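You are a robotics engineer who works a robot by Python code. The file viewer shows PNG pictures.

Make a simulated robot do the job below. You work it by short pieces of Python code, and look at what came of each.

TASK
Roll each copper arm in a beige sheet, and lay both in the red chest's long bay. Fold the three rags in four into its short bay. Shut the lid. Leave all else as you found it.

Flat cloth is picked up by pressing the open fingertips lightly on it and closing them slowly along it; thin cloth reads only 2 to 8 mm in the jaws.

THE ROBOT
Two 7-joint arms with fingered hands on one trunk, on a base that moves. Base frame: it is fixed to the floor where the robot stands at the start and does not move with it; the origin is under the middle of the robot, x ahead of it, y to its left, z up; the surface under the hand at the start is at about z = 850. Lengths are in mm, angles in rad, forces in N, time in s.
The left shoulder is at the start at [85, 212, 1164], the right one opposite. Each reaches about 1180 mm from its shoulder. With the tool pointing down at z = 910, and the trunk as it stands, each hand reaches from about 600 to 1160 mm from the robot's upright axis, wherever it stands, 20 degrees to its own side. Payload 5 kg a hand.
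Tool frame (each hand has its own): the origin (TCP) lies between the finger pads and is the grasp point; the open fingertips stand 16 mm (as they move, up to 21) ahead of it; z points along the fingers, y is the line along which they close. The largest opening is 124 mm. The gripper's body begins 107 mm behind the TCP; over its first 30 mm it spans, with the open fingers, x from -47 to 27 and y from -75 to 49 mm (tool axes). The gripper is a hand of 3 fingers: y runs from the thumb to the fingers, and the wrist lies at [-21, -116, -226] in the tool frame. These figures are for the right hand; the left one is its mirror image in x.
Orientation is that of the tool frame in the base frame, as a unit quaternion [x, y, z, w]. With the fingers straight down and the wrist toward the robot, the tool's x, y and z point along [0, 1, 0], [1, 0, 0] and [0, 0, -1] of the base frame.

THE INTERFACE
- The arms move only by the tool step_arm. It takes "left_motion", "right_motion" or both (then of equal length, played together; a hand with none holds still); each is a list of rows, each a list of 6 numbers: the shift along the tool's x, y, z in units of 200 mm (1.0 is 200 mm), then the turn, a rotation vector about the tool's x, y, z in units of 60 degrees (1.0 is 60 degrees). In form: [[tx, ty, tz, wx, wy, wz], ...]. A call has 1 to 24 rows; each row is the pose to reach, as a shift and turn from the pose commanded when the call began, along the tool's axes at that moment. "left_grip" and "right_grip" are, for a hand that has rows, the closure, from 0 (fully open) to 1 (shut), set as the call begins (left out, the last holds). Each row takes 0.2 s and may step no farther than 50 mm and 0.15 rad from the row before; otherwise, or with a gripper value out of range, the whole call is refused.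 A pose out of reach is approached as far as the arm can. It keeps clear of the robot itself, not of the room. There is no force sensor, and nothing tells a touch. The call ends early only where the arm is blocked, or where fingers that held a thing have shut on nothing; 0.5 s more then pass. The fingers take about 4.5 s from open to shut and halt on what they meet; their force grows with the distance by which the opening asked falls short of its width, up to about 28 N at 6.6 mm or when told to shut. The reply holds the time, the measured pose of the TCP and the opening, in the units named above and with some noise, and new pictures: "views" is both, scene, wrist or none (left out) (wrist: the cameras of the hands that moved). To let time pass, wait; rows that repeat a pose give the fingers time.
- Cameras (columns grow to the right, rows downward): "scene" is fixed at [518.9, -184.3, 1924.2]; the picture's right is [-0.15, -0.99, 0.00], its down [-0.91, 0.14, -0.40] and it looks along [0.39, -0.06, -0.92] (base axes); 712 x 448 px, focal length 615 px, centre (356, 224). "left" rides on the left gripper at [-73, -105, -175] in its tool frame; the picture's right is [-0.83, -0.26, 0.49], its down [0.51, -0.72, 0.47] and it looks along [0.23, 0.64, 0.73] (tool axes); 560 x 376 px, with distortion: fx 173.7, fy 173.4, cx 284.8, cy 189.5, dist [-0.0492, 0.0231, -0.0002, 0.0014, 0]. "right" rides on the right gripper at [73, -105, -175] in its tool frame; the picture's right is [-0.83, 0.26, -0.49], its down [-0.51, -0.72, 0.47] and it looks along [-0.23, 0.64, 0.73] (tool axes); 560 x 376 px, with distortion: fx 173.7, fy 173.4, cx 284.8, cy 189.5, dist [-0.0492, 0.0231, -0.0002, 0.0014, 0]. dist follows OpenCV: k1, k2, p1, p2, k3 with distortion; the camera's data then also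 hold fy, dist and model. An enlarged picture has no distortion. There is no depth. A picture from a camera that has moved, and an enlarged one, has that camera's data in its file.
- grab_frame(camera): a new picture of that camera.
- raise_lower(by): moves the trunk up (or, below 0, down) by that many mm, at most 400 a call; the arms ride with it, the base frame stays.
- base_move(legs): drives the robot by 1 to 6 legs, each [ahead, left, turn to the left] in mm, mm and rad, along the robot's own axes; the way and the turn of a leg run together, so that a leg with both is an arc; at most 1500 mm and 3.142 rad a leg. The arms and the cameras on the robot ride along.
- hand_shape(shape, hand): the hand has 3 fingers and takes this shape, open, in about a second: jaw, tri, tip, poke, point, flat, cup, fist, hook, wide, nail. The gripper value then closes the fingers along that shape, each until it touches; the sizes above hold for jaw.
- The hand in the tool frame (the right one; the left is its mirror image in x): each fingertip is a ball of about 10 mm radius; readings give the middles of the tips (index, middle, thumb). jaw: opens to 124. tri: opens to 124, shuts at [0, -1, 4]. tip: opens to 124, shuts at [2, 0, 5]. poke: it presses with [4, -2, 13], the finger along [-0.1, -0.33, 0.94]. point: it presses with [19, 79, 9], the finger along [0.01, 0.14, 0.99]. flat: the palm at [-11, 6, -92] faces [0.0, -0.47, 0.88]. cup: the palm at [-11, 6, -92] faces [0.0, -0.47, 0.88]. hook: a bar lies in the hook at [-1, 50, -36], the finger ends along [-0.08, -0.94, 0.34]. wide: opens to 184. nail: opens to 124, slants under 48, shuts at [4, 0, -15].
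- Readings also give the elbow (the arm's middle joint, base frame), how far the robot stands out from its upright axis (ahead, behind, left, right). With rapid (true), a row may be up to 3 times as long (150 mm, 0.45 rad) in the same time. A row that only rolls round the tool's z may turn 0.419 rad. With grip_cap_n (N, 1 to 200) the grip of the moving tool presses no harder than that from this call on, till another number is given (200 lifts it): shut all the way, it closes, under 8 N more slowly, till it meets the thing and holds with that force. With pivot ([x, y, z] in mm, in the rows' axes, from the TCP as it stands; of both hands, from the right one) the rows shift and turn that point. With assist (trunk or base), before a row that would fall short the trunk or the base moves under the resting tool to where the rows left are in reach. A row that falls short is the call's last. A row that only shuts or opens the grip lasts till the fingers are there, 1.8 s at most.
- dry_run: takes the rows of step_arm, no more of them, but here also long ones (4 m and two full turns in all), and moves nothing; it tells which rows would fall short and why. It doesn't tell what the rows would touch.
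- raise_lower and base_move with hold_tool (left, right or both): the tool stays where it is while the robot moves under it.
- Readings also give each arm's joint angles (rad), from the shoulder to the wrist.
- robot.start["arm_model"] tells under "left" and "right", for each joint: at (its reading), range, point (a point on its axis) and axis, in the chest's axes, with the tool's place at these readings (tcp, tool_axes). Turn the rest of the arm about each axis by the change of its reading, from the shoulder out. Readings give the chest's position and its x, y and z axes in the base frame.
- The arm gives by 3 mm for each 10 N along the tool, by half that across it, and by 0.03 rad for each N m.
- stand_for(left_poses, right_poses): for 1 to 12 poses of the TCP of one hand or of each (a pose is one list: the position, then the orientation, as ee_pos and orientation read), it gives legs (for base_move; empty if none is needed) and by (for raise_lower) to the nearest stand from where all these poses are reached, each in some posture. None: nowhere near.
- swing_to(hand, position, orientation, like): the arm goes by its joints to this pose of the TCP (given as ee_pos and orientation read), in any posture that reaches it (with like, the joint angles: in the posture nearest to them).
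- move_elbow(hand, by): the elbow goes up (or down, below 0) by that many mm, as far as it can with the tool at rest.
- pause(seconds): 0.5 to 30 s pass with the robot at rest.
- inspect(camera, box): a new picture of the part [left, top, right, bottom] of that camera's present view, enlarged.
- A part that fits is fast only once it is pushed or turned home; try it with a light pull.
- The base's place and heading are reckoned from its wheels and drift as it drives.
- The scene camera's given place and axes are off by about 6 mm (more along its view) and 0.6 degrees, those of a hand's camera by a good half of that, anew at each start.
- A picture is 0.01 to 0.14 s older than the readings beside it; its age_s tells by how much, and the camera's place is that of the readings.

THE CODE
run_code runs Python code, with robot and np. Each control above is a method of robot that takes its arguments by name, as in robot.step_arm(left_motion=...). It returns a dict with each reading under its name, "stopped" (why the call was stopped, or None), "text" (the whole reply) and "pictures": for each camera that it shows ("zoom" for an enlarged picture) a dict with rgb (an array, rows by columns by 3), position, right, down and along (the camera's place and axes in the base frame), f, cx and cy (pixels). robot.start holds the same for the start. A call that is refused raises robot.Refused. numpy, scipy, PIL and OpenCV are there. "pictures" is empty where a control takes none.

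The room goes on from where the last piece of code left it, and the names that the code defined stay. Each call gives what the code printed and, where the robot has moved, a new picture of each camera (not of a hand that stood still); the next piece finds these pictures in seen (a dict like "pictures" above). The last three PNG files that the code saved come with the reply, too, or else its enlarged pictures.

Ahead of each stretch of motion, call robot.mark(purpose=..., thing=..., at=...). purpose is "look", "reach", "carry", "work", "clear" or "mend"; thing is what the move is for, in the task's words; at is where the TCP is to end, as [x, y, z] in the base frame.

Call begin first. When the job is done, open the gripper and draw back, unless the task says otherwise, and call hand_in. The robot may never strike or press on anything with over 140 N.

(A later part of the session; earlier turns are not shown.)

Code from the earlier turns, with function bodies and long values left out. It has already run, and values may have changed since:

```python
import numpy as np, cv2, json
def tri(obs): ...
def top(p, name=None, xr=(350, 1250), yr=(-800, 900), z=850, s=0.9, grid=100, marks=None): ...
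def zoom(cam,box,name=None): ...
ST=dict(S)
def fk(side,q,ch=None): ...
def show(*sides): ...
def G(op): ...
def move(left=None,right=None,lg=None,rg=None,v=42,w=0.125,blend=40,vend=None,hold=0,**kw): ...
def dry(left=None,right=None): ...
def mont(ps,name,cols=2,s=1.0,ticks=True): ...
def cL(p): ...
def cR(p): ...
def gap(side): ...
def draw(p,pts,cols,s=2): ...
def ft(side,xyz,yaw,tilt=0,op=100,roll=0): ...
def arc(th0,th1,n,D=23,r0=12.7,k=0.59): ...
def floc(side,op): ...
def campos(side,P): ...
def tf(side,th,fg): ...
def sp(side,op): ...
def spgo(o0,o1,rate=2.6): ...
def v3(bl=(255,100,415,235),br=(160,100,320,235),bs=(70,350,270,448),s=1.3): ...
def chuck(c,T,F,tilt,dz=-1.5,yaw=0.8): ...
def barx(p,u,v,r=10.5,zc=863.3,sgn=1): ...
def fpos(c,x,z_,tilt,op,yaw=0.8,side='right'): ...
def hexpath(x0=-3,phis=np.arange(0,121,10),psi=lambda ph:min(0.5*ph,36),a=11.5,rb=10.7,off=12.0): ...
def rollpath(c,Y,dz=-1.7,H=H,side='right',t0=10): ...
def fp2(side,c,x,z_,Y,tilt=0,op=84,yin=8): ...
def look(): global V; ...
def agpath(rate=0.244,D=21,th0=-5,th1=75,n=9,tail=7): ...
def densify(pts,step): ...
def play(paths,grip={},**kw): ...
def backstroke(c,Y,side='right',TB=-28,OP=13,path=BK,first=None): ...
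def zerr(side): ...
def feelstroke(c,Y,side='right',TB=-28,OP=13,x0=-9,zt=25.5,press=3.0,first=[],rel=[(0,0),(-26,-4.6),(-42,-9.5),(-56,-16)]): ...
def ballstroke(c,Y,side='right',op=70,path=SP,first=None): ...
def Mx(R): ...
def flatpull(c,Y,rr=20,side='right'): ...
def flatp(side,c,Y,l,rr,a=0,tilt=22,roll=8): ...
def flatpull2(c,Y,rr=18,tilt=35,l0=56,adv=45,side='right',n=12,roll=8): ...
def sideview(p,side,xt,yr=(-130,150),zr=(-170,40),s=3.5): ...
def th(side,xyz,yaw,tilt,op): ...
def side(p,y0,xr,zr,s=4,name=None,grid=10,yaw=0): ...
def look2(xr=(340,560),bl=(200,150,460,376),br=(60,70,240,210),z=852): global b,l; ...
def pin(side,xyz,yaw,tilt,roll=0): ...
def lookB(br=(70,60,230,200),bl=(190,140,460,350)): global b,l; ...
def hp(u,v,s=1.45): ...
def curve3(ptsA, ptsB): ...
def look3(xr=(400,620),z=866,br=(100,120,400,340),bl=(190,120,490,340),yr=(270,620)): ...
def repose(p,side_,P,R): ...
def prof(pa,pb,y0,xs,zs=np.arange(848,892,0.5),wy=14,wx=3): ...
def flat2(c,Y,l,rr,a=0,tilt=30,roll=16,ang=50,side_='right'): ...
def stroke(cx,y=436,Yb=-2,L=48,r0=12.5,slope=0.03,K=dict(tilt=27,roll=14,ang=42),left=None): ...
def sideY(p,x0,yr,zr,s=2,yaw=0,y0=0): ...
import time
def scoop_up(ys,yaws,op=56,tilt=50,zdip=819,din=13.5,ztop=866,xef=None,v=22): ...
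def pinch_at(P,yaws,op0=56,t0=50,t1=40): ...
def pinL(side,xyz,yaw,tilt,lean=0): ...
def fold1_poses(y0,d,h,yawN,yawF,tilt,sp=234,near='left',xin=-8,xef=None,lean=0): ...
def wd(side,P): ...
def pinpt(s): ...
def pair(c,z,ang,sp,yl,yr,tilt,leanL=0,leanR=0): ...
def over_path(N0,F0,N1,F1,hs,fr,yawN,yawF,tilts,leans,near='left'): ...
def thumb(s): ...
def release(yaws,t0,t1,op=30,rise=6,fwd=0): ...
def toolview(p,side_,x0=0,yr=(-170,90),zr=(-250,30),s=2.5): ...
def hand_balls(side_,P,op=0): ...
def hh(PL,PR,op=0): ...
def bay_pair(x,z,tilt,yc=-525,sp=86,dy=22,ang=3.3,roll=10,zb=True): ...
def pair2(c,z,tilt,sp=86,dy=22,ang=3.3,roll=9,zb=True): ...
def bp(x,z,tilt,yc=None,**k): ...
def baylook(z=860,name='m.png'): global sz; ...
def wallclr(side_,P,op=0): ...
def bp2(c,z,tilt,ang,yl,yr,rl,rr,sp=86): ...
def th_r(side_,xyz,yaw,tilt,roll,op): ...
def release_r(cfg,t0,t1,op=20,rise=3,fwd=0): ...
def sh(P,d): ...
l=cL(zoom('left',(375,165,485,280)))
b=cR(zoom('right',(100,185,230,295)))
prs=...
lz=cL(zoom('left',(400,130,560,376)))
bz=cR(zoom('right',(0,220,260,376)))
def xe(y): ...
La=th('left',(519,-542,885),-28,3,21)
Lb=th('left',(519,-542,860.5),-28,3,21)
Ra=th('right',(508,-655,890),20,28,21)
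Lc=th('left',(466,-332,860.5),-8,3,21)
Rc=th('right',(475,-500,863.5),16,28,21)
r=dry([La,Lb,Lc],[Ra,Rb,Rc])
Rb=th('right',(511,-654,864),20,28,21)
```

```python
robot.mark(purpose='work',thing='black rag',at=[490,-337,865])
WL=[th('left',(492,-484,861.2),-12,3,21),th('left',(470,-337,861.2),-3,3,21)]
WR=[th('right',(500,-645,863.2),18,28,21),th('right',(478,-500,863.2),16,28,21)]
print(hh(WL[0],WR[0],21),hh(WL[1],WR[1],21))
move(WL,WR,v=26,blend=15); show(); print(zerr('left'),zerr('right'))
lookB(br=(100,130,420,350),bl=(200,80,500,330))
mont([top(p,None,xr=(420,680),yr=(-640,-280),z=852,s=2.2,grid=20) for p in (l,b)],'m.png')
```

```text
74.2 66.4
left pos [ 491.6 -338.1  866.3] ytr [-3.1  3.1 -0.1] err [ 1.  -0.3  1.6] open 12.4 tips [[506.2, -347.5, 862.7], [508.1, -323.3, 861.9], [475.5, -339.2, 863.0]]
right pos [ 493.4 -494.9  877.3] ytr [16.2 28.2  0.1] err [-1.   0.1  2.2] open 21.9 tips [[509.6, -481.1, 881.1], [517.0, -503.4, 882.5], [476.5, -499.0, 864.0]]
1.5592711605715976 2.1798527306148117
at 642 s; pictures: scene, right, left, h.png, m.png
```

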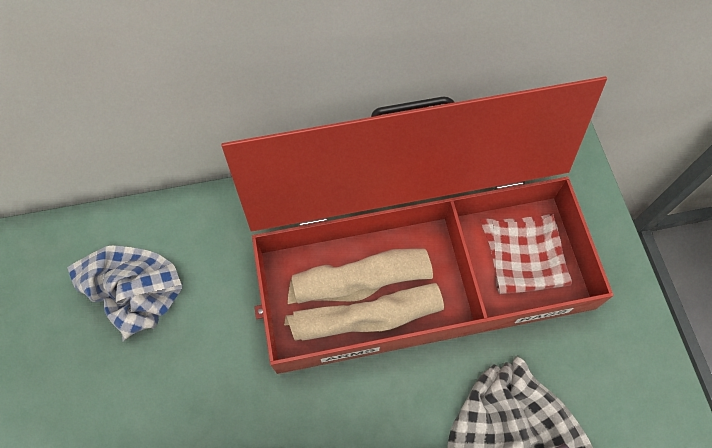

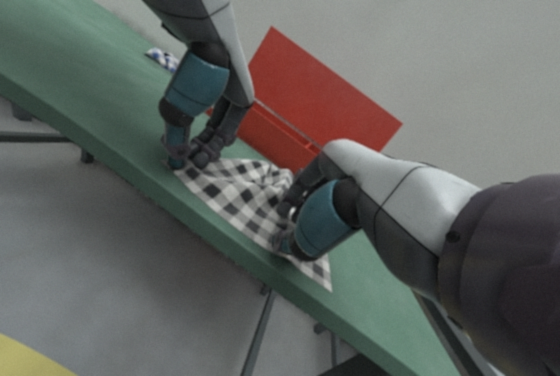

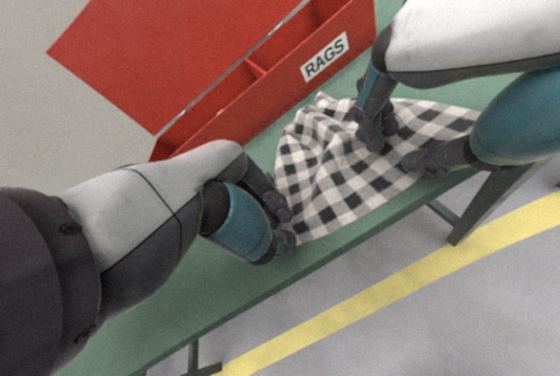

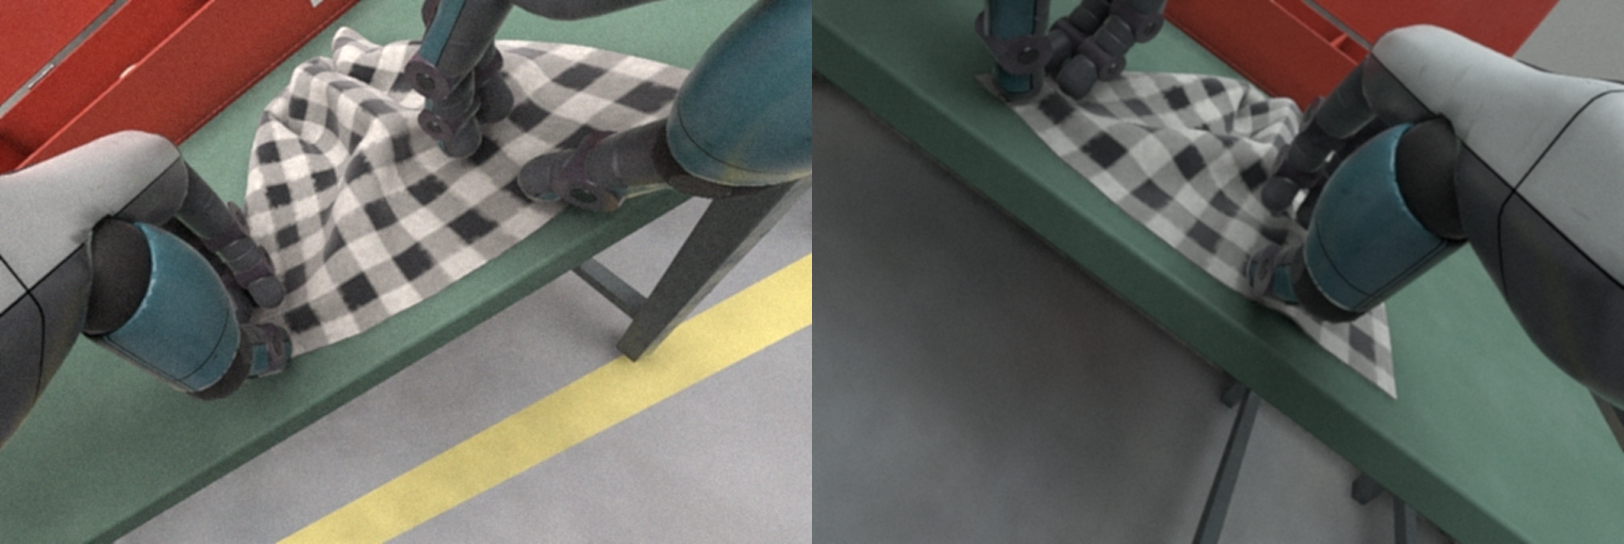

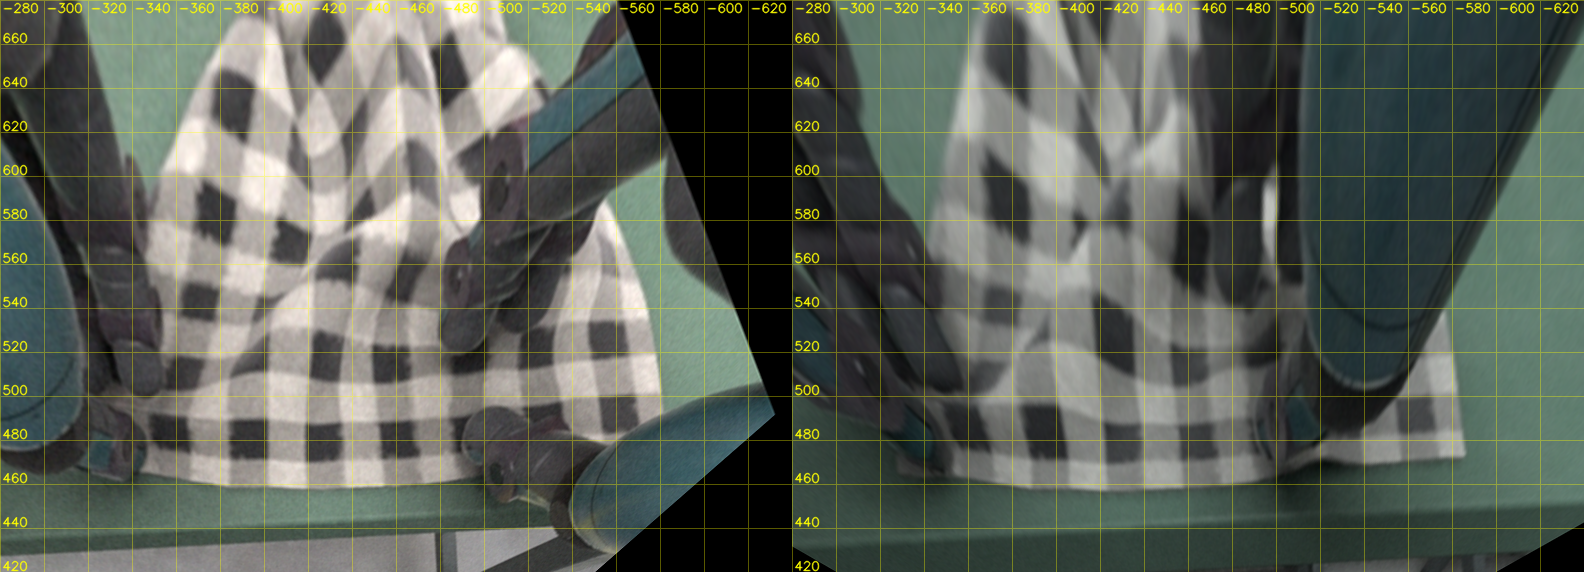

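```python
robot.mark(purpose='reach',thing='black rag',at=[502,-565,868])
move(None,[th('right',(478,-502,878),15,24,21),th('right',(481,-562,880),8,6,21),th('right',(481,-567,863.5),6,3,21)],v=30,blend=10)
show('right'); print(zerr('right'))
lookB(br=(100,130,420,350),bl=(200,80,500,330))
mont([top(p,None,xr=(420,680),yr=(-640,-280),z=852,s=2.2,grid=20) for p in (l,b)],'m.png')
```

```text
right pos [ 500.8 -564.9  868.3] ytr [6.2 2.9 0.2] err [-0.7 -0.3  1.3] open 21.6 tips [[518.9, -554.1, 863.5], [522.9, -577.3, 864.3], [481.0, -567.2, 864.0]]
1.2592711605716431
at 644 s; pictures: scene, right, h.png, m.png
```

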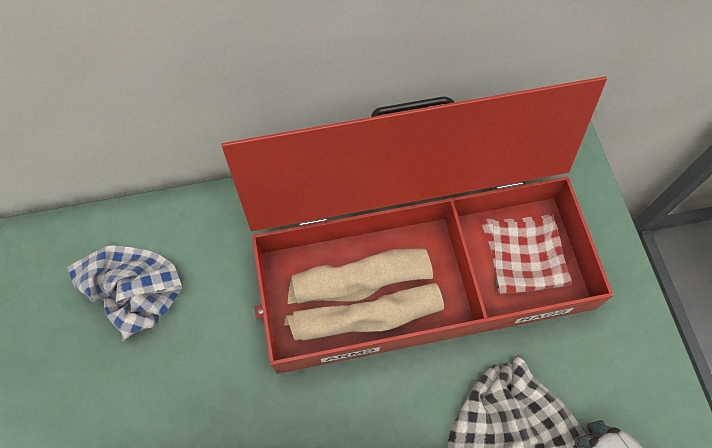

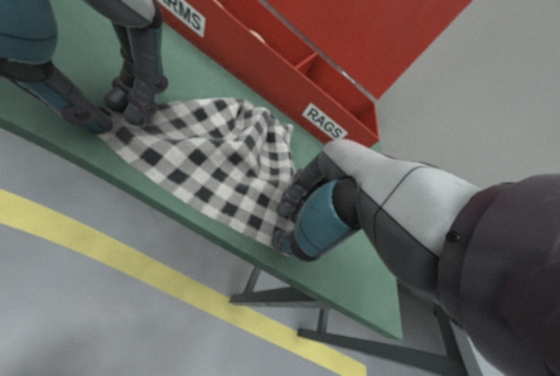

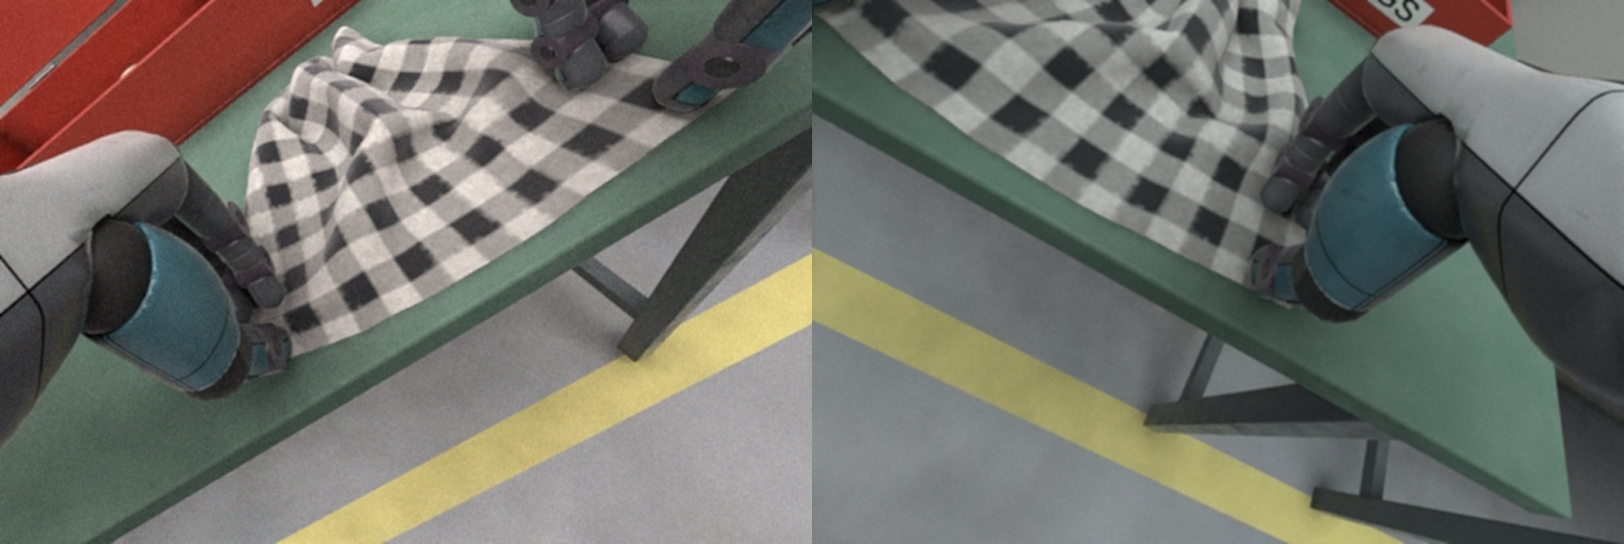

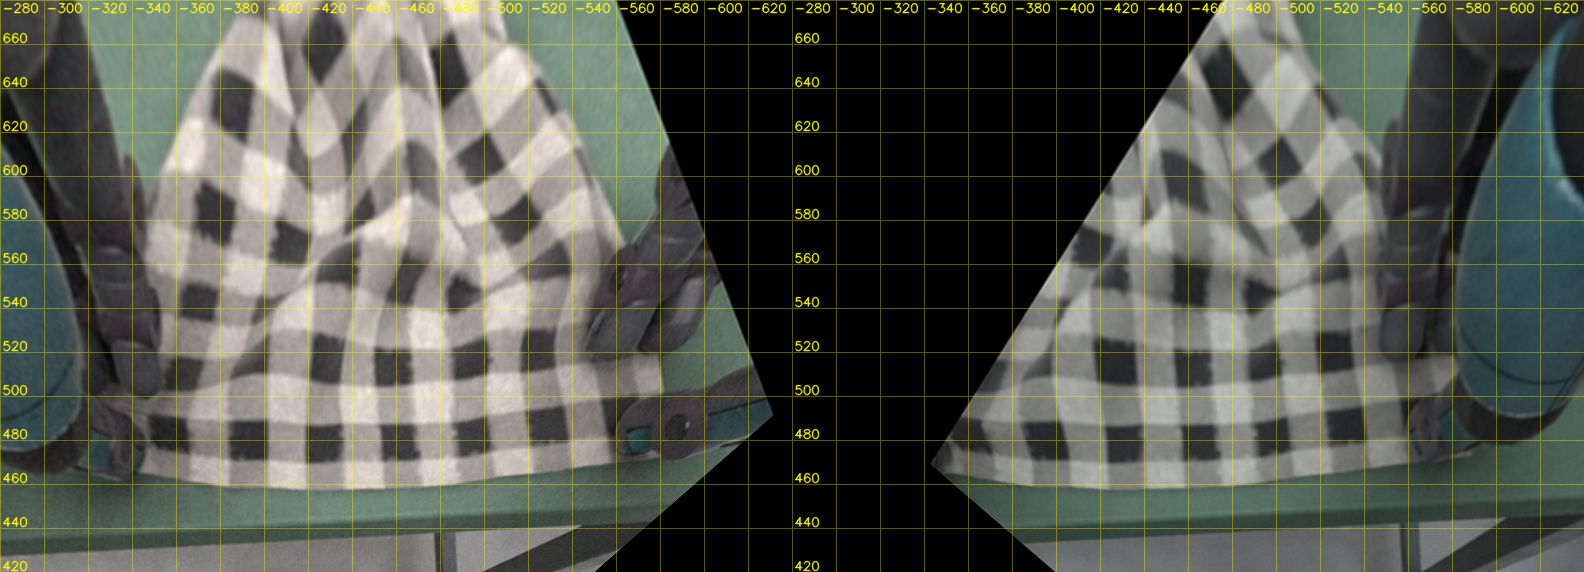

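```python
robot.mark(purpose='work',thing='black rag',at=[443,-336,865])
L2=th('left',(470-48,-335,861.2),-3,3,21); R2=th('right',(481-43,-568,863.2),6,3,21)
yl,yr_=-338,-572
L3=th('left',(421,-335,880),-3,8,30); R3=th('right',(437,-568,882),6,8,30)
L4=th('left',(xe(yl)-48,yl,866),-8,50,56); R4=th('right',(xe(yr_)-48,yr_,868),10,50,56)
print([wd('left',sh(p,(-66,582,0))) for p in (L2,L3,L4)],[wd('right',sh(p,(-66,582,0))) for p in (R2,R3,R4)])
r=dry([L2,L3,L4],[R2,R3,R4])
if 'every row' in r['text']:
    move([L2],[R2],v=24)
    robot.mark(purpose='reach',thing='black rag',at=[float(v) for v in L4[0]])
    move([L3,L4],[R3,R4],lg=G(56),rg=G(56),v=30,blend=10)
    show(); print(ST['right_elbow'],ST['stands out'])
    look3(xr=(380,560),z=850,yr=(-630,-280))
```

```text
[439, 422, 427] [404, 386, 402]
every row is in reach
left fingertips at the last pose, as now bent (base frame): [[428.0, -350.0, 905.0], [431.0, -328.0, 904.0], [407.0, -342.0, 883.0]]
right fingertips at the last pose, as now bent (base frame): [[442.0, -556.0, 909.0], [447.0, -579.0, 910.0], [417.0, -570.0, 881.0]]
left pos [ 415.9 -340.6  896.6] ytr [-8.  49.9  0. ] err [0.9 0.1 0. ] open 53.7 tips [[442.3, -352.6, 920.4], [446.9, -328.8, 921.8], [391.7, -337.6, 865.8]]
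right pos [ 426.8 -568.1  897.8] ytr [ 9.9 50.1  0.4] err [-0.8 -0.6 -0.8] open 53.7 tips [[453.2, -555.1, 921.4], [457.7, -577.5, 923.0], [404.5, -572.2, 865.6]]
[-249.0, -698.0, 935.1] [540.0, 280.0, 480.0, 480.0]
at 648 s; pictures: scene, right, left, h.png, m.png
```

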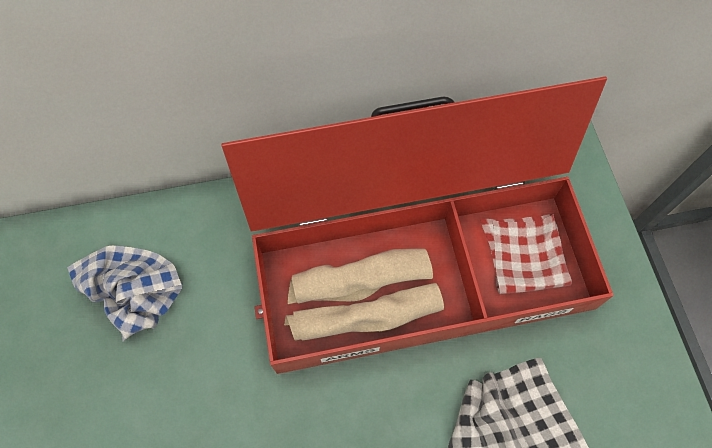

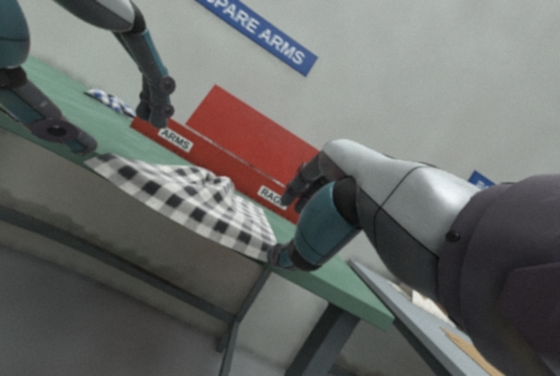

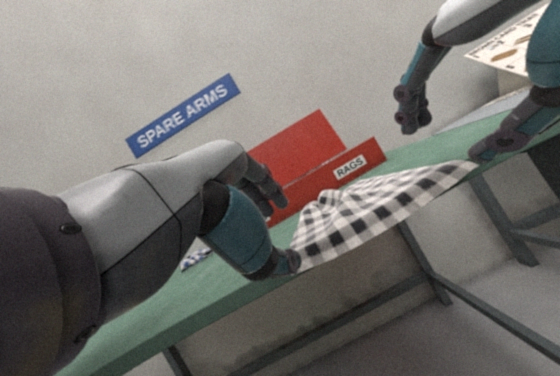

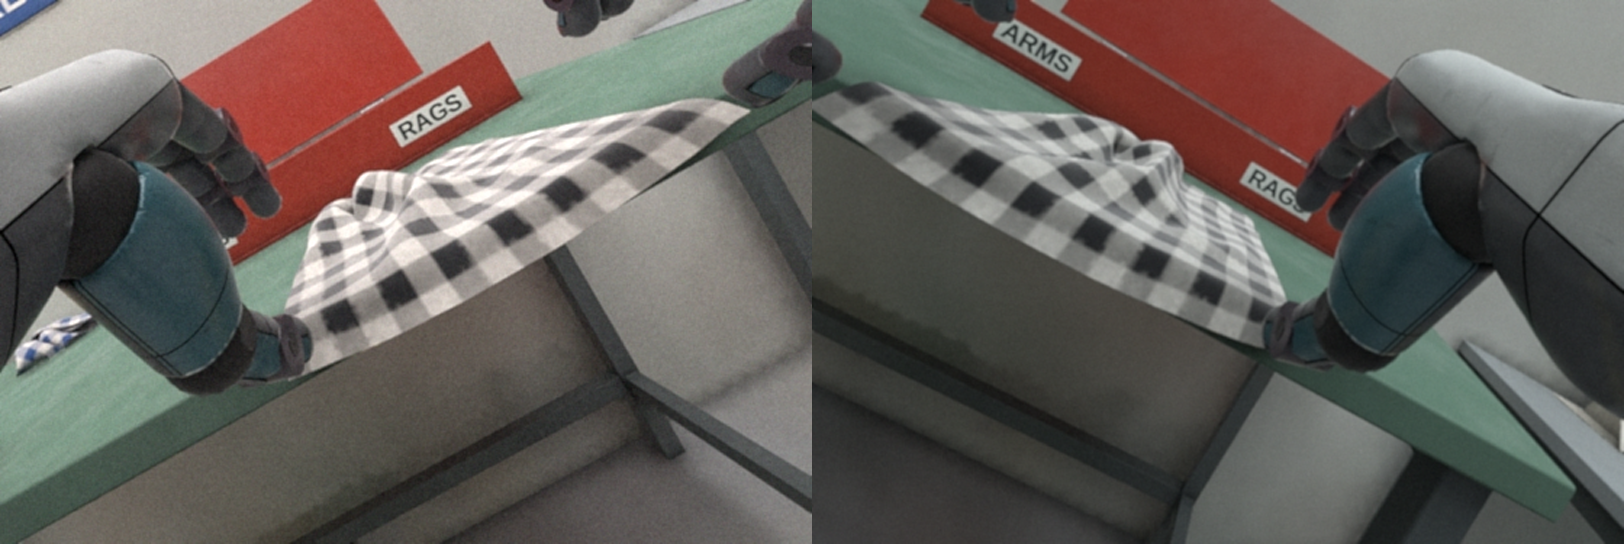

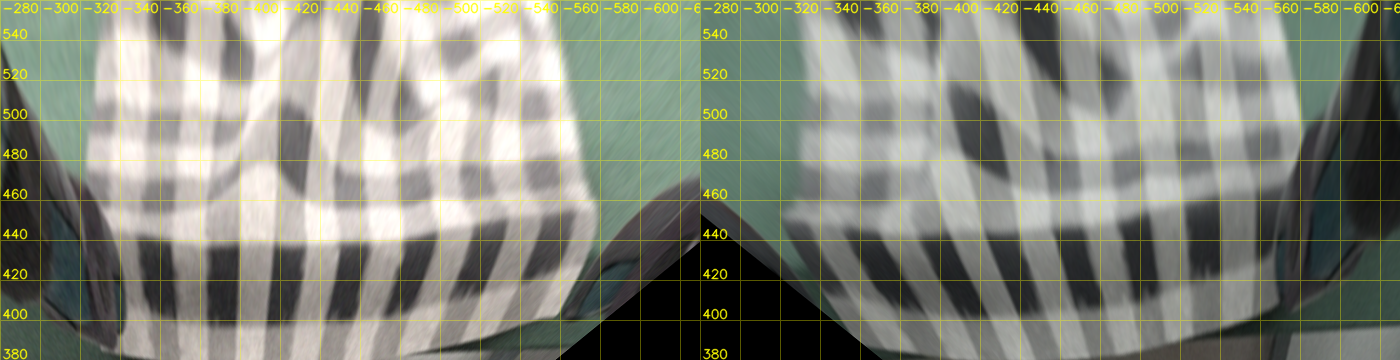

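```python
l=cL(zoom('left',(420,120,520,200))); b=cR(zoom('right',(50,125,150,200)))
mont([side(l,-586,(400,490),(805,875),s=7),side(b,-324,(390,480),(805,875),s=7)],'m.png'); mont([l,b],'h.png',s=1.45)
print(l['position'],b['position'],xe(-586),xe(-324))
```

```text
[ 207.798 -389.685  933.932] [ 213.434 -532.129  931.787] 453.73 439.32
at 648 s; pictures: m.png, h.png
```

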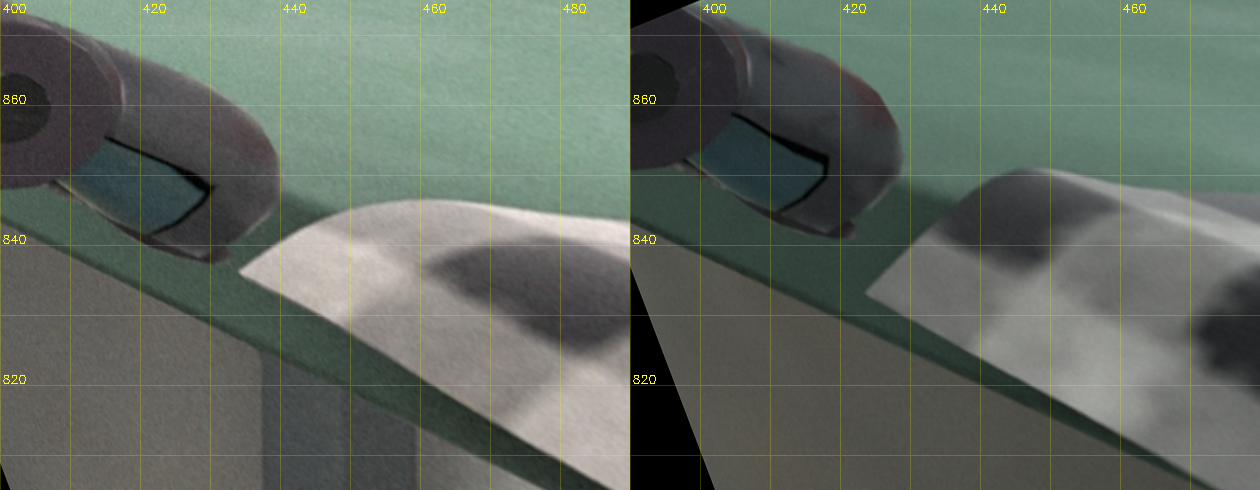

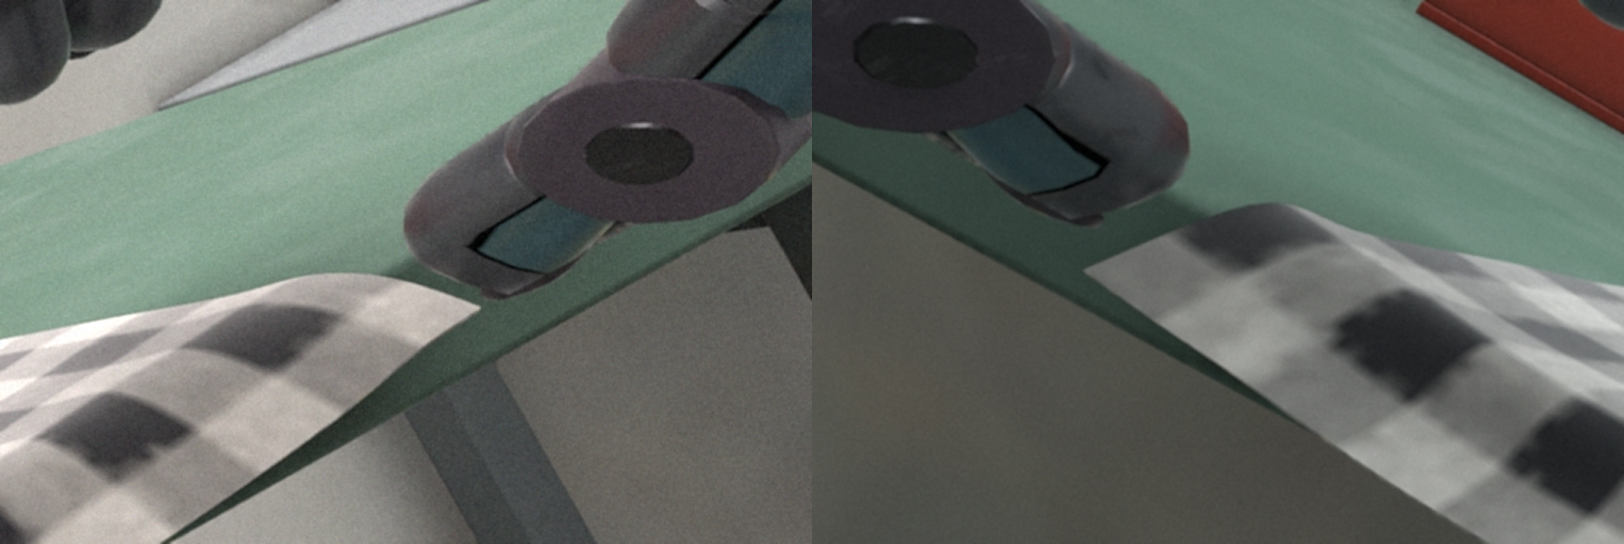

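```python
ZB={'left':0.,'right':1.5}
ys={'left':-337,'right':-572}; yw={'left':-8,'right':10}
scoop_up(ys,yw,zdip=815,din=13)
show(); lookB(br=(60,120,400,340),bl=(190,100,530,340))
```

```text
left pos [ 450.2 -339.8  896.9] ytr [-8.  49.8  0.1] err [ 0.3 -0.1  0.3] open 53.7 tips [[476.7, -351.9, 920.7], [481.3, -328.0, 922.1], [426.0, -336.8, 866.2]]
right pos [ 462.1 -568.2  898.1] ytr [ 9.8 50.   0.3] err [-0.5 -0.7  0. ] open 54.0 tips [[488.6, -555.2, 921.7], [493.0, -577.6, 923.2], [439.7, -572.3, 865.9]]
at 650 s; pictures: scene, right, left, h.png
```

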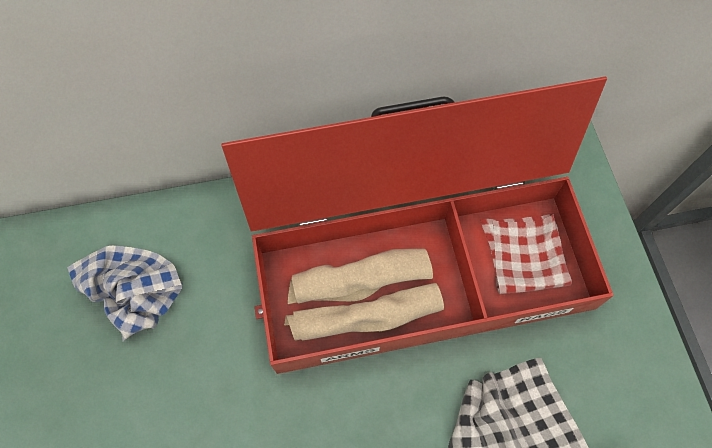

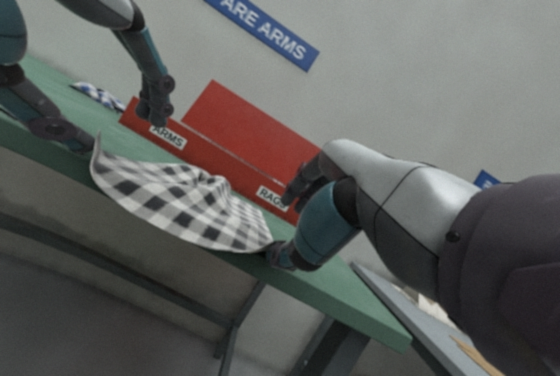

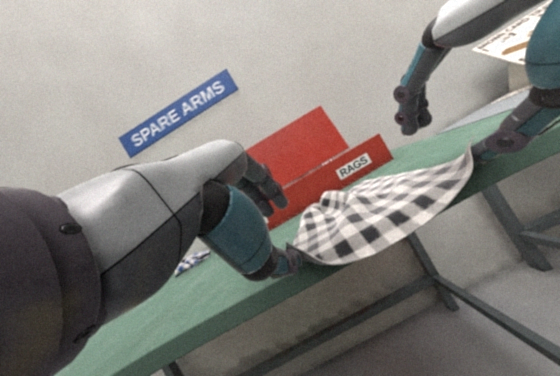

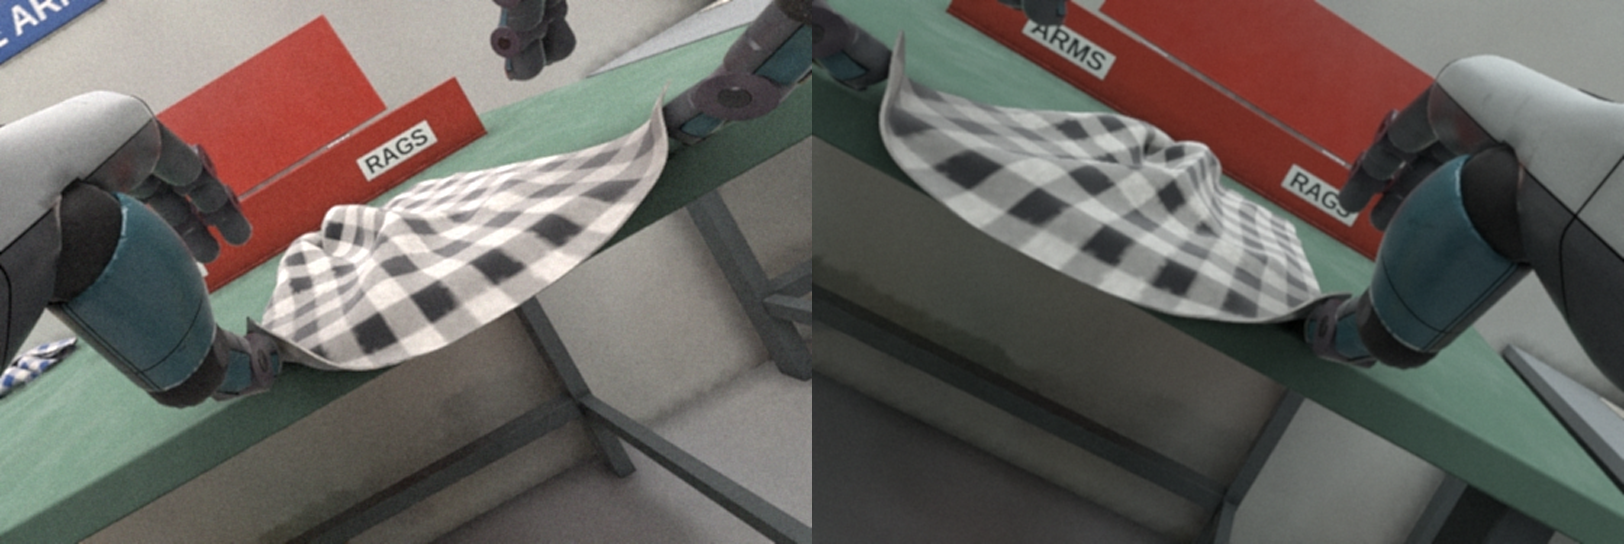

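```python
P={'left':(xe(-340)-11,-341,865),'right':(xe(-568)-11,-568,866.5)}
pinch_at(P,yw)
show(); print(gap('left'),gap('right')); lookB(br=(60,120,400,340),bl=(190,100,530,340))
print(np.linalg.norm(pinpt('left')-pinpt('right')))
```

```text
left pos [ 435.6 -341.9  874.3] ytr [-7.9 40.2  0.2] err [ 0.3 -0.2  0.6] open 0.0 tips [[439.9, -351.9, 872.9], [438.8, -326.1, 870.5], [432.6, -339.8, 866.2]]
right pos [ 447.3 -567.6  874.7] ytr [10.1 39.8  0.2] err [-0.4 -0.8 -0.5] open 0.0 tips [[450.3, -557.6, 873.4], [451.1, -581.9, 872.3], [443.1, -570.5, 866.4]]
[15.6 15.7] [16.3 15.1]
224.36739895921417
at 653 s; pictures: scene, right, left, h.png
```

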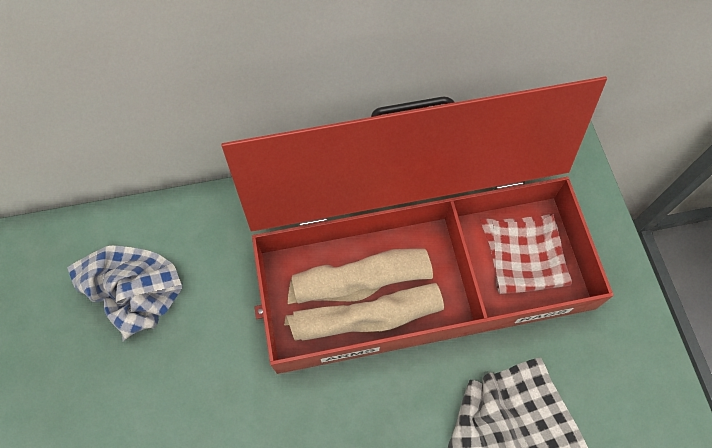

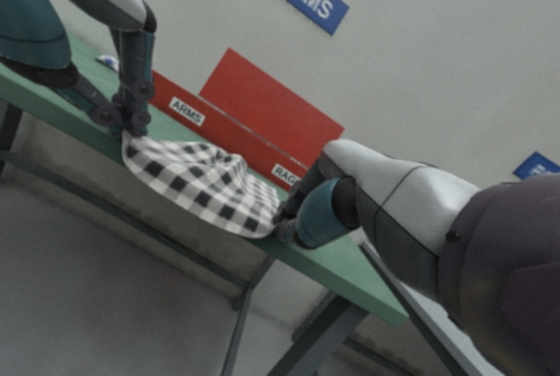

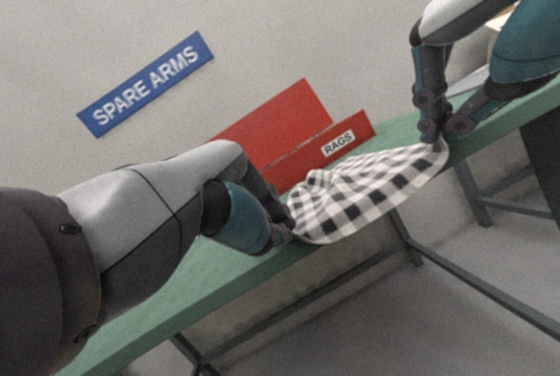

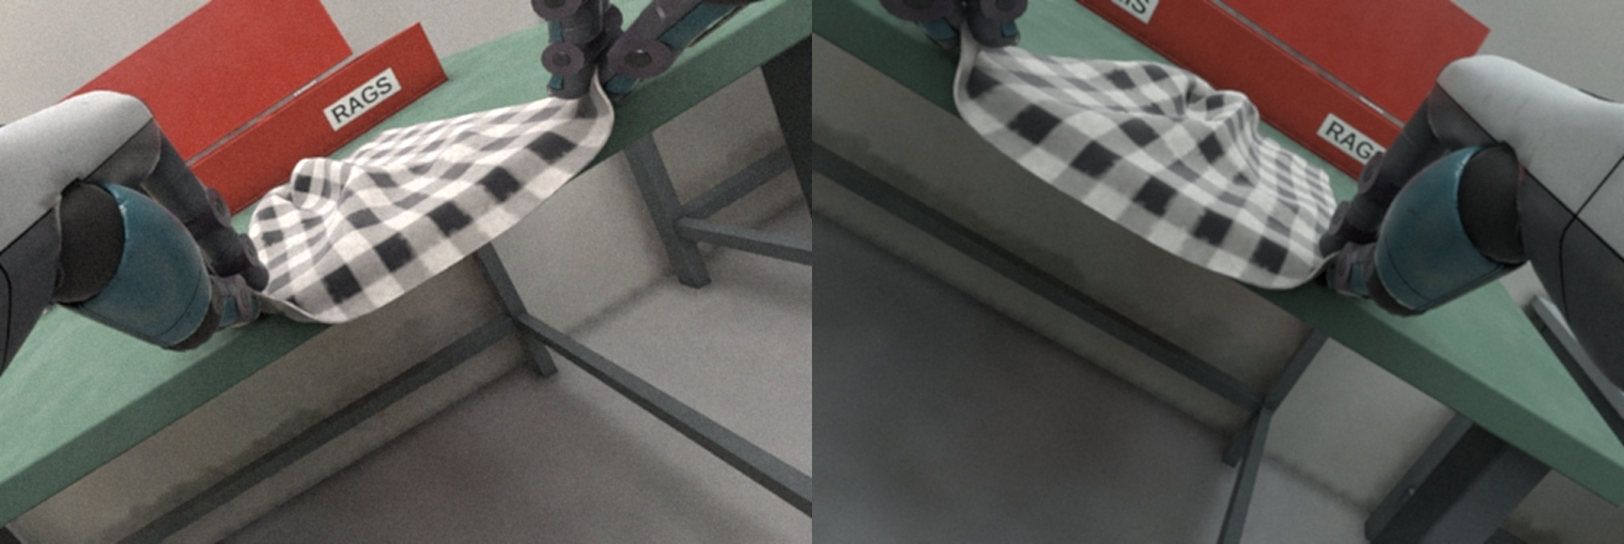

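```python
def shoulder(s): return fk(s,np.array(ST[s+'_joint angles']))[2][1]
def wd(side_,P):
    w=P[0]+P[1]@np.array([21 if side_=='left' else -21,-116,-226.]); return round(np.linalg.norm(w-shoulder(side_)))
print(shoulder('left'),shoulder('right'))
TH=np.radians(3.15); ex=np.array([np.cos(TH),np.sin(TH),0]); ey=np.array([-np.sin(TH),np.cos(TH),0])
SP=244; Y0=-60; XIN=-14; yN,yF=68,88
K=[pair((530,-450),960,-85,236,0,15,16),pair((590,-380),1100,-62,SP,20,40,0,6),pair((575,-190),1150,-28,SP,45,66,0,14)]
w=fold1_poses(Y0,-10,290,yN,yF,0,lean=18,sp=SP,xin=XIN); K.append((w['left'],w['right']))
W=[fold1_poses(Y0,10,262,yN,yF,0,lean=17,sp=SP,xin=XIN),fold1_poses(Y0,135,140,yN,yF,3,lean=8,sp=SP,xin=XIN),fold1_poses(Y0,215,130,yN,yF,3,lean=4,sp=SP,xin=XIN),fold1_poses(Y0,130,100,yN,yF,-6,lean=4,sp=SP,xin=XIN),fold1_poses(Y0,55,20,yN,yF,-12,lean=0,sp=SP,xin=XIN)]
allK=K+[(w['left'],w['right']) for w in W]
print([wd('left',k[0]) for k in allK],[wd('right',k[1]) for k in allK],[hh(*k) for k in allK])
r=dry([k[0] for k in allK],[k[1] for k in allK])
```

```text
[  12.178  -91.961 1298.739] [   6.674 -515.319 1298.697]
[428, 481, 447, 426, 421, 435, 471, 422, 408] [419, 575, 677, 765, 754, 710, 696, 728, 779] [85.9, 84.1, 54.5, 46.7, 49.0, 76.5, 88.1, 78.2, 84.7]
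every row is in reach
left fingertips at the last pose, as now bent (base frame): [[422.0, -119.0, 873.0], [400.0, -105.0, 870.0], [409.0, -115.0, 877.0]]
right fingertips at the last pose, as now bent (base frame): [[648.0, -99.0, 871.0], [672.0, -103.0, 874.0], [659.0, -110.0, 875.0]]
at 657 s; pictures: scene
```

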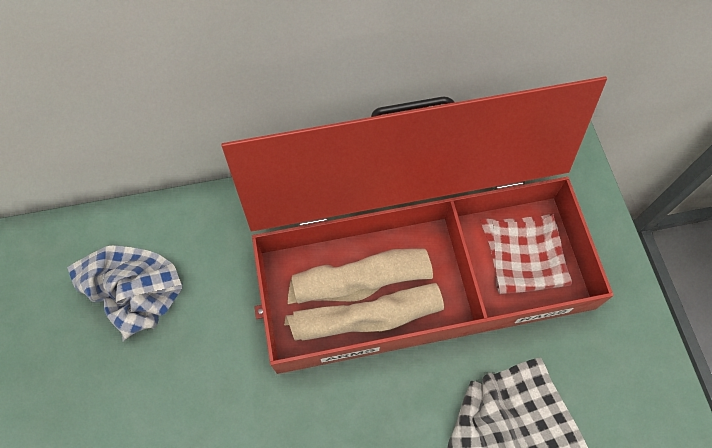

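```python
robot.mark(purpose='work',thing='black rag',at=[float(v) for v in K[-1][0][0]])
move([k[0] for k in K[:1]],[k[1] for k in K[:1]],v=30,w=0.1,vend=0.8)
lookB(br=(40,100,400,340),bl=(190,80,550,340))
show()
```

```text
left pos [ 519.7 -332.6  965. ] ytr [ 0.  15.6  0.1] err [ 1.4 -0.2 -0.3] open 0.0 tips [[519.7, -341.5, 960.7], [526.1, -315.9, 960.3], [518.3, -326.4, 963.9]]
right pos [ 538.8 -569.4  963.8] ytr [14.9 15.9 -0.1] err [-0.2 -1.5 -1.5] open 0.0 tips [[540.0, -559.4, 960.6], [542.7, -583.6, 961.2], [532.4, -573.2, 957.8]]
at 658 s; pictures: scene, right, left, h.png
```

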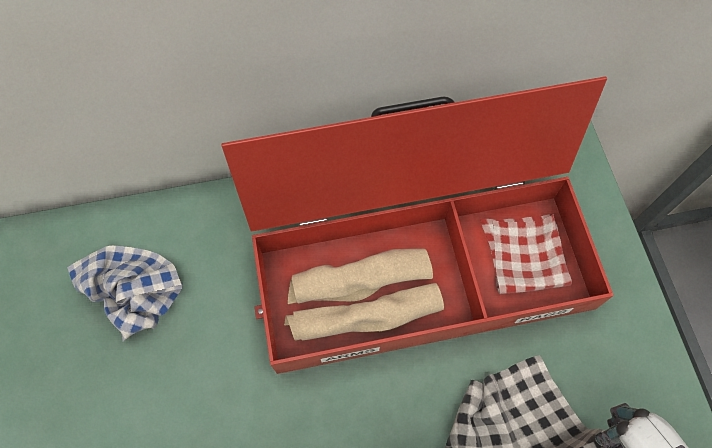

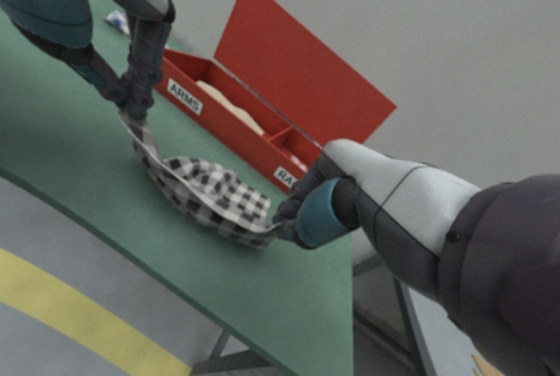

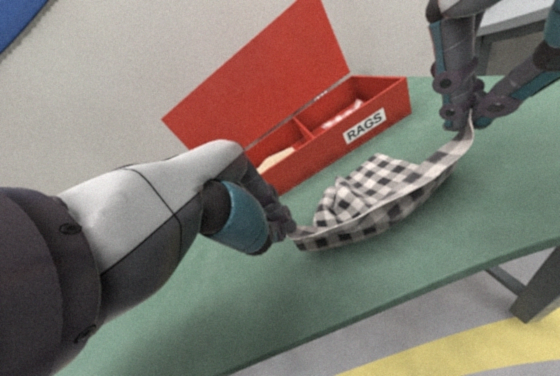

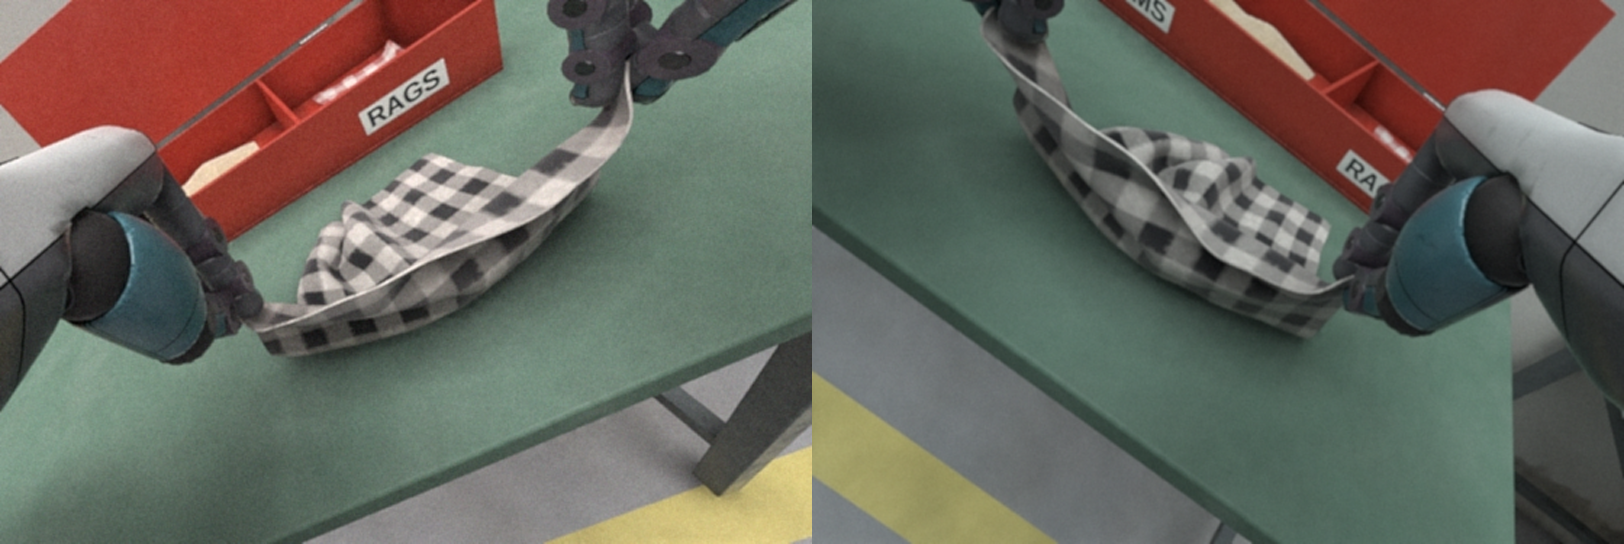

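```python
SP=247
K=[pair((590,-380),1100,-62,244,20,40,0,6),pair((575,-190),1150,-28,245,45,66,0,14)]
w=fold1_poses(Y0,-10,298,yN,yF,0,lean=18,sp=SP,xin=XIN); K.append((w['left'],w['right']))
move([k[0] for k in K],[k[1] for k in K],v=32,w=0.1,vend=0.15)
show(); time.sleep(1.5)
lookB(br=(40,100,330,298),bl=(220,60,480,260))
mont([side(l,-42,(370,720),(830,1170),s=2,grid=20,yaw=3),side(b,-42,(370,720),(830,1170),s=2,grid=20,yaw=3)],'m.png')
mont([top(l,None,xr=(370,720),yr=(-140,100),z=865,s=2,grid=20),top(b,None,xr=(370,720),yr=(-140,100),z=865,s=2,grid=20)],'t.png')
```

```text
left pos [ 413.2  -50.8 1155.3] ytr [66.8 -6.9 16.6] err [ 1.2 -0.9  1.1] open 0.0 tips [[419.2, -56.4, 1149.4], [398.6, -39.0, 1152.5], [407.3, -49.5, 1157.1]]
right pos [ 655.7  -36.8 1154.7] ytr [88.2  0.2 -0.1] err [-1.2 -0.5  0.2] open 0.0 tips [[646.8, -34.8, 1149.4], [670.7, -36.3, 1150.1], [658.4, -43.9, 1151.5]]
at 665 s; pictures: scene, right, left, h.png, m.png, t.png
```

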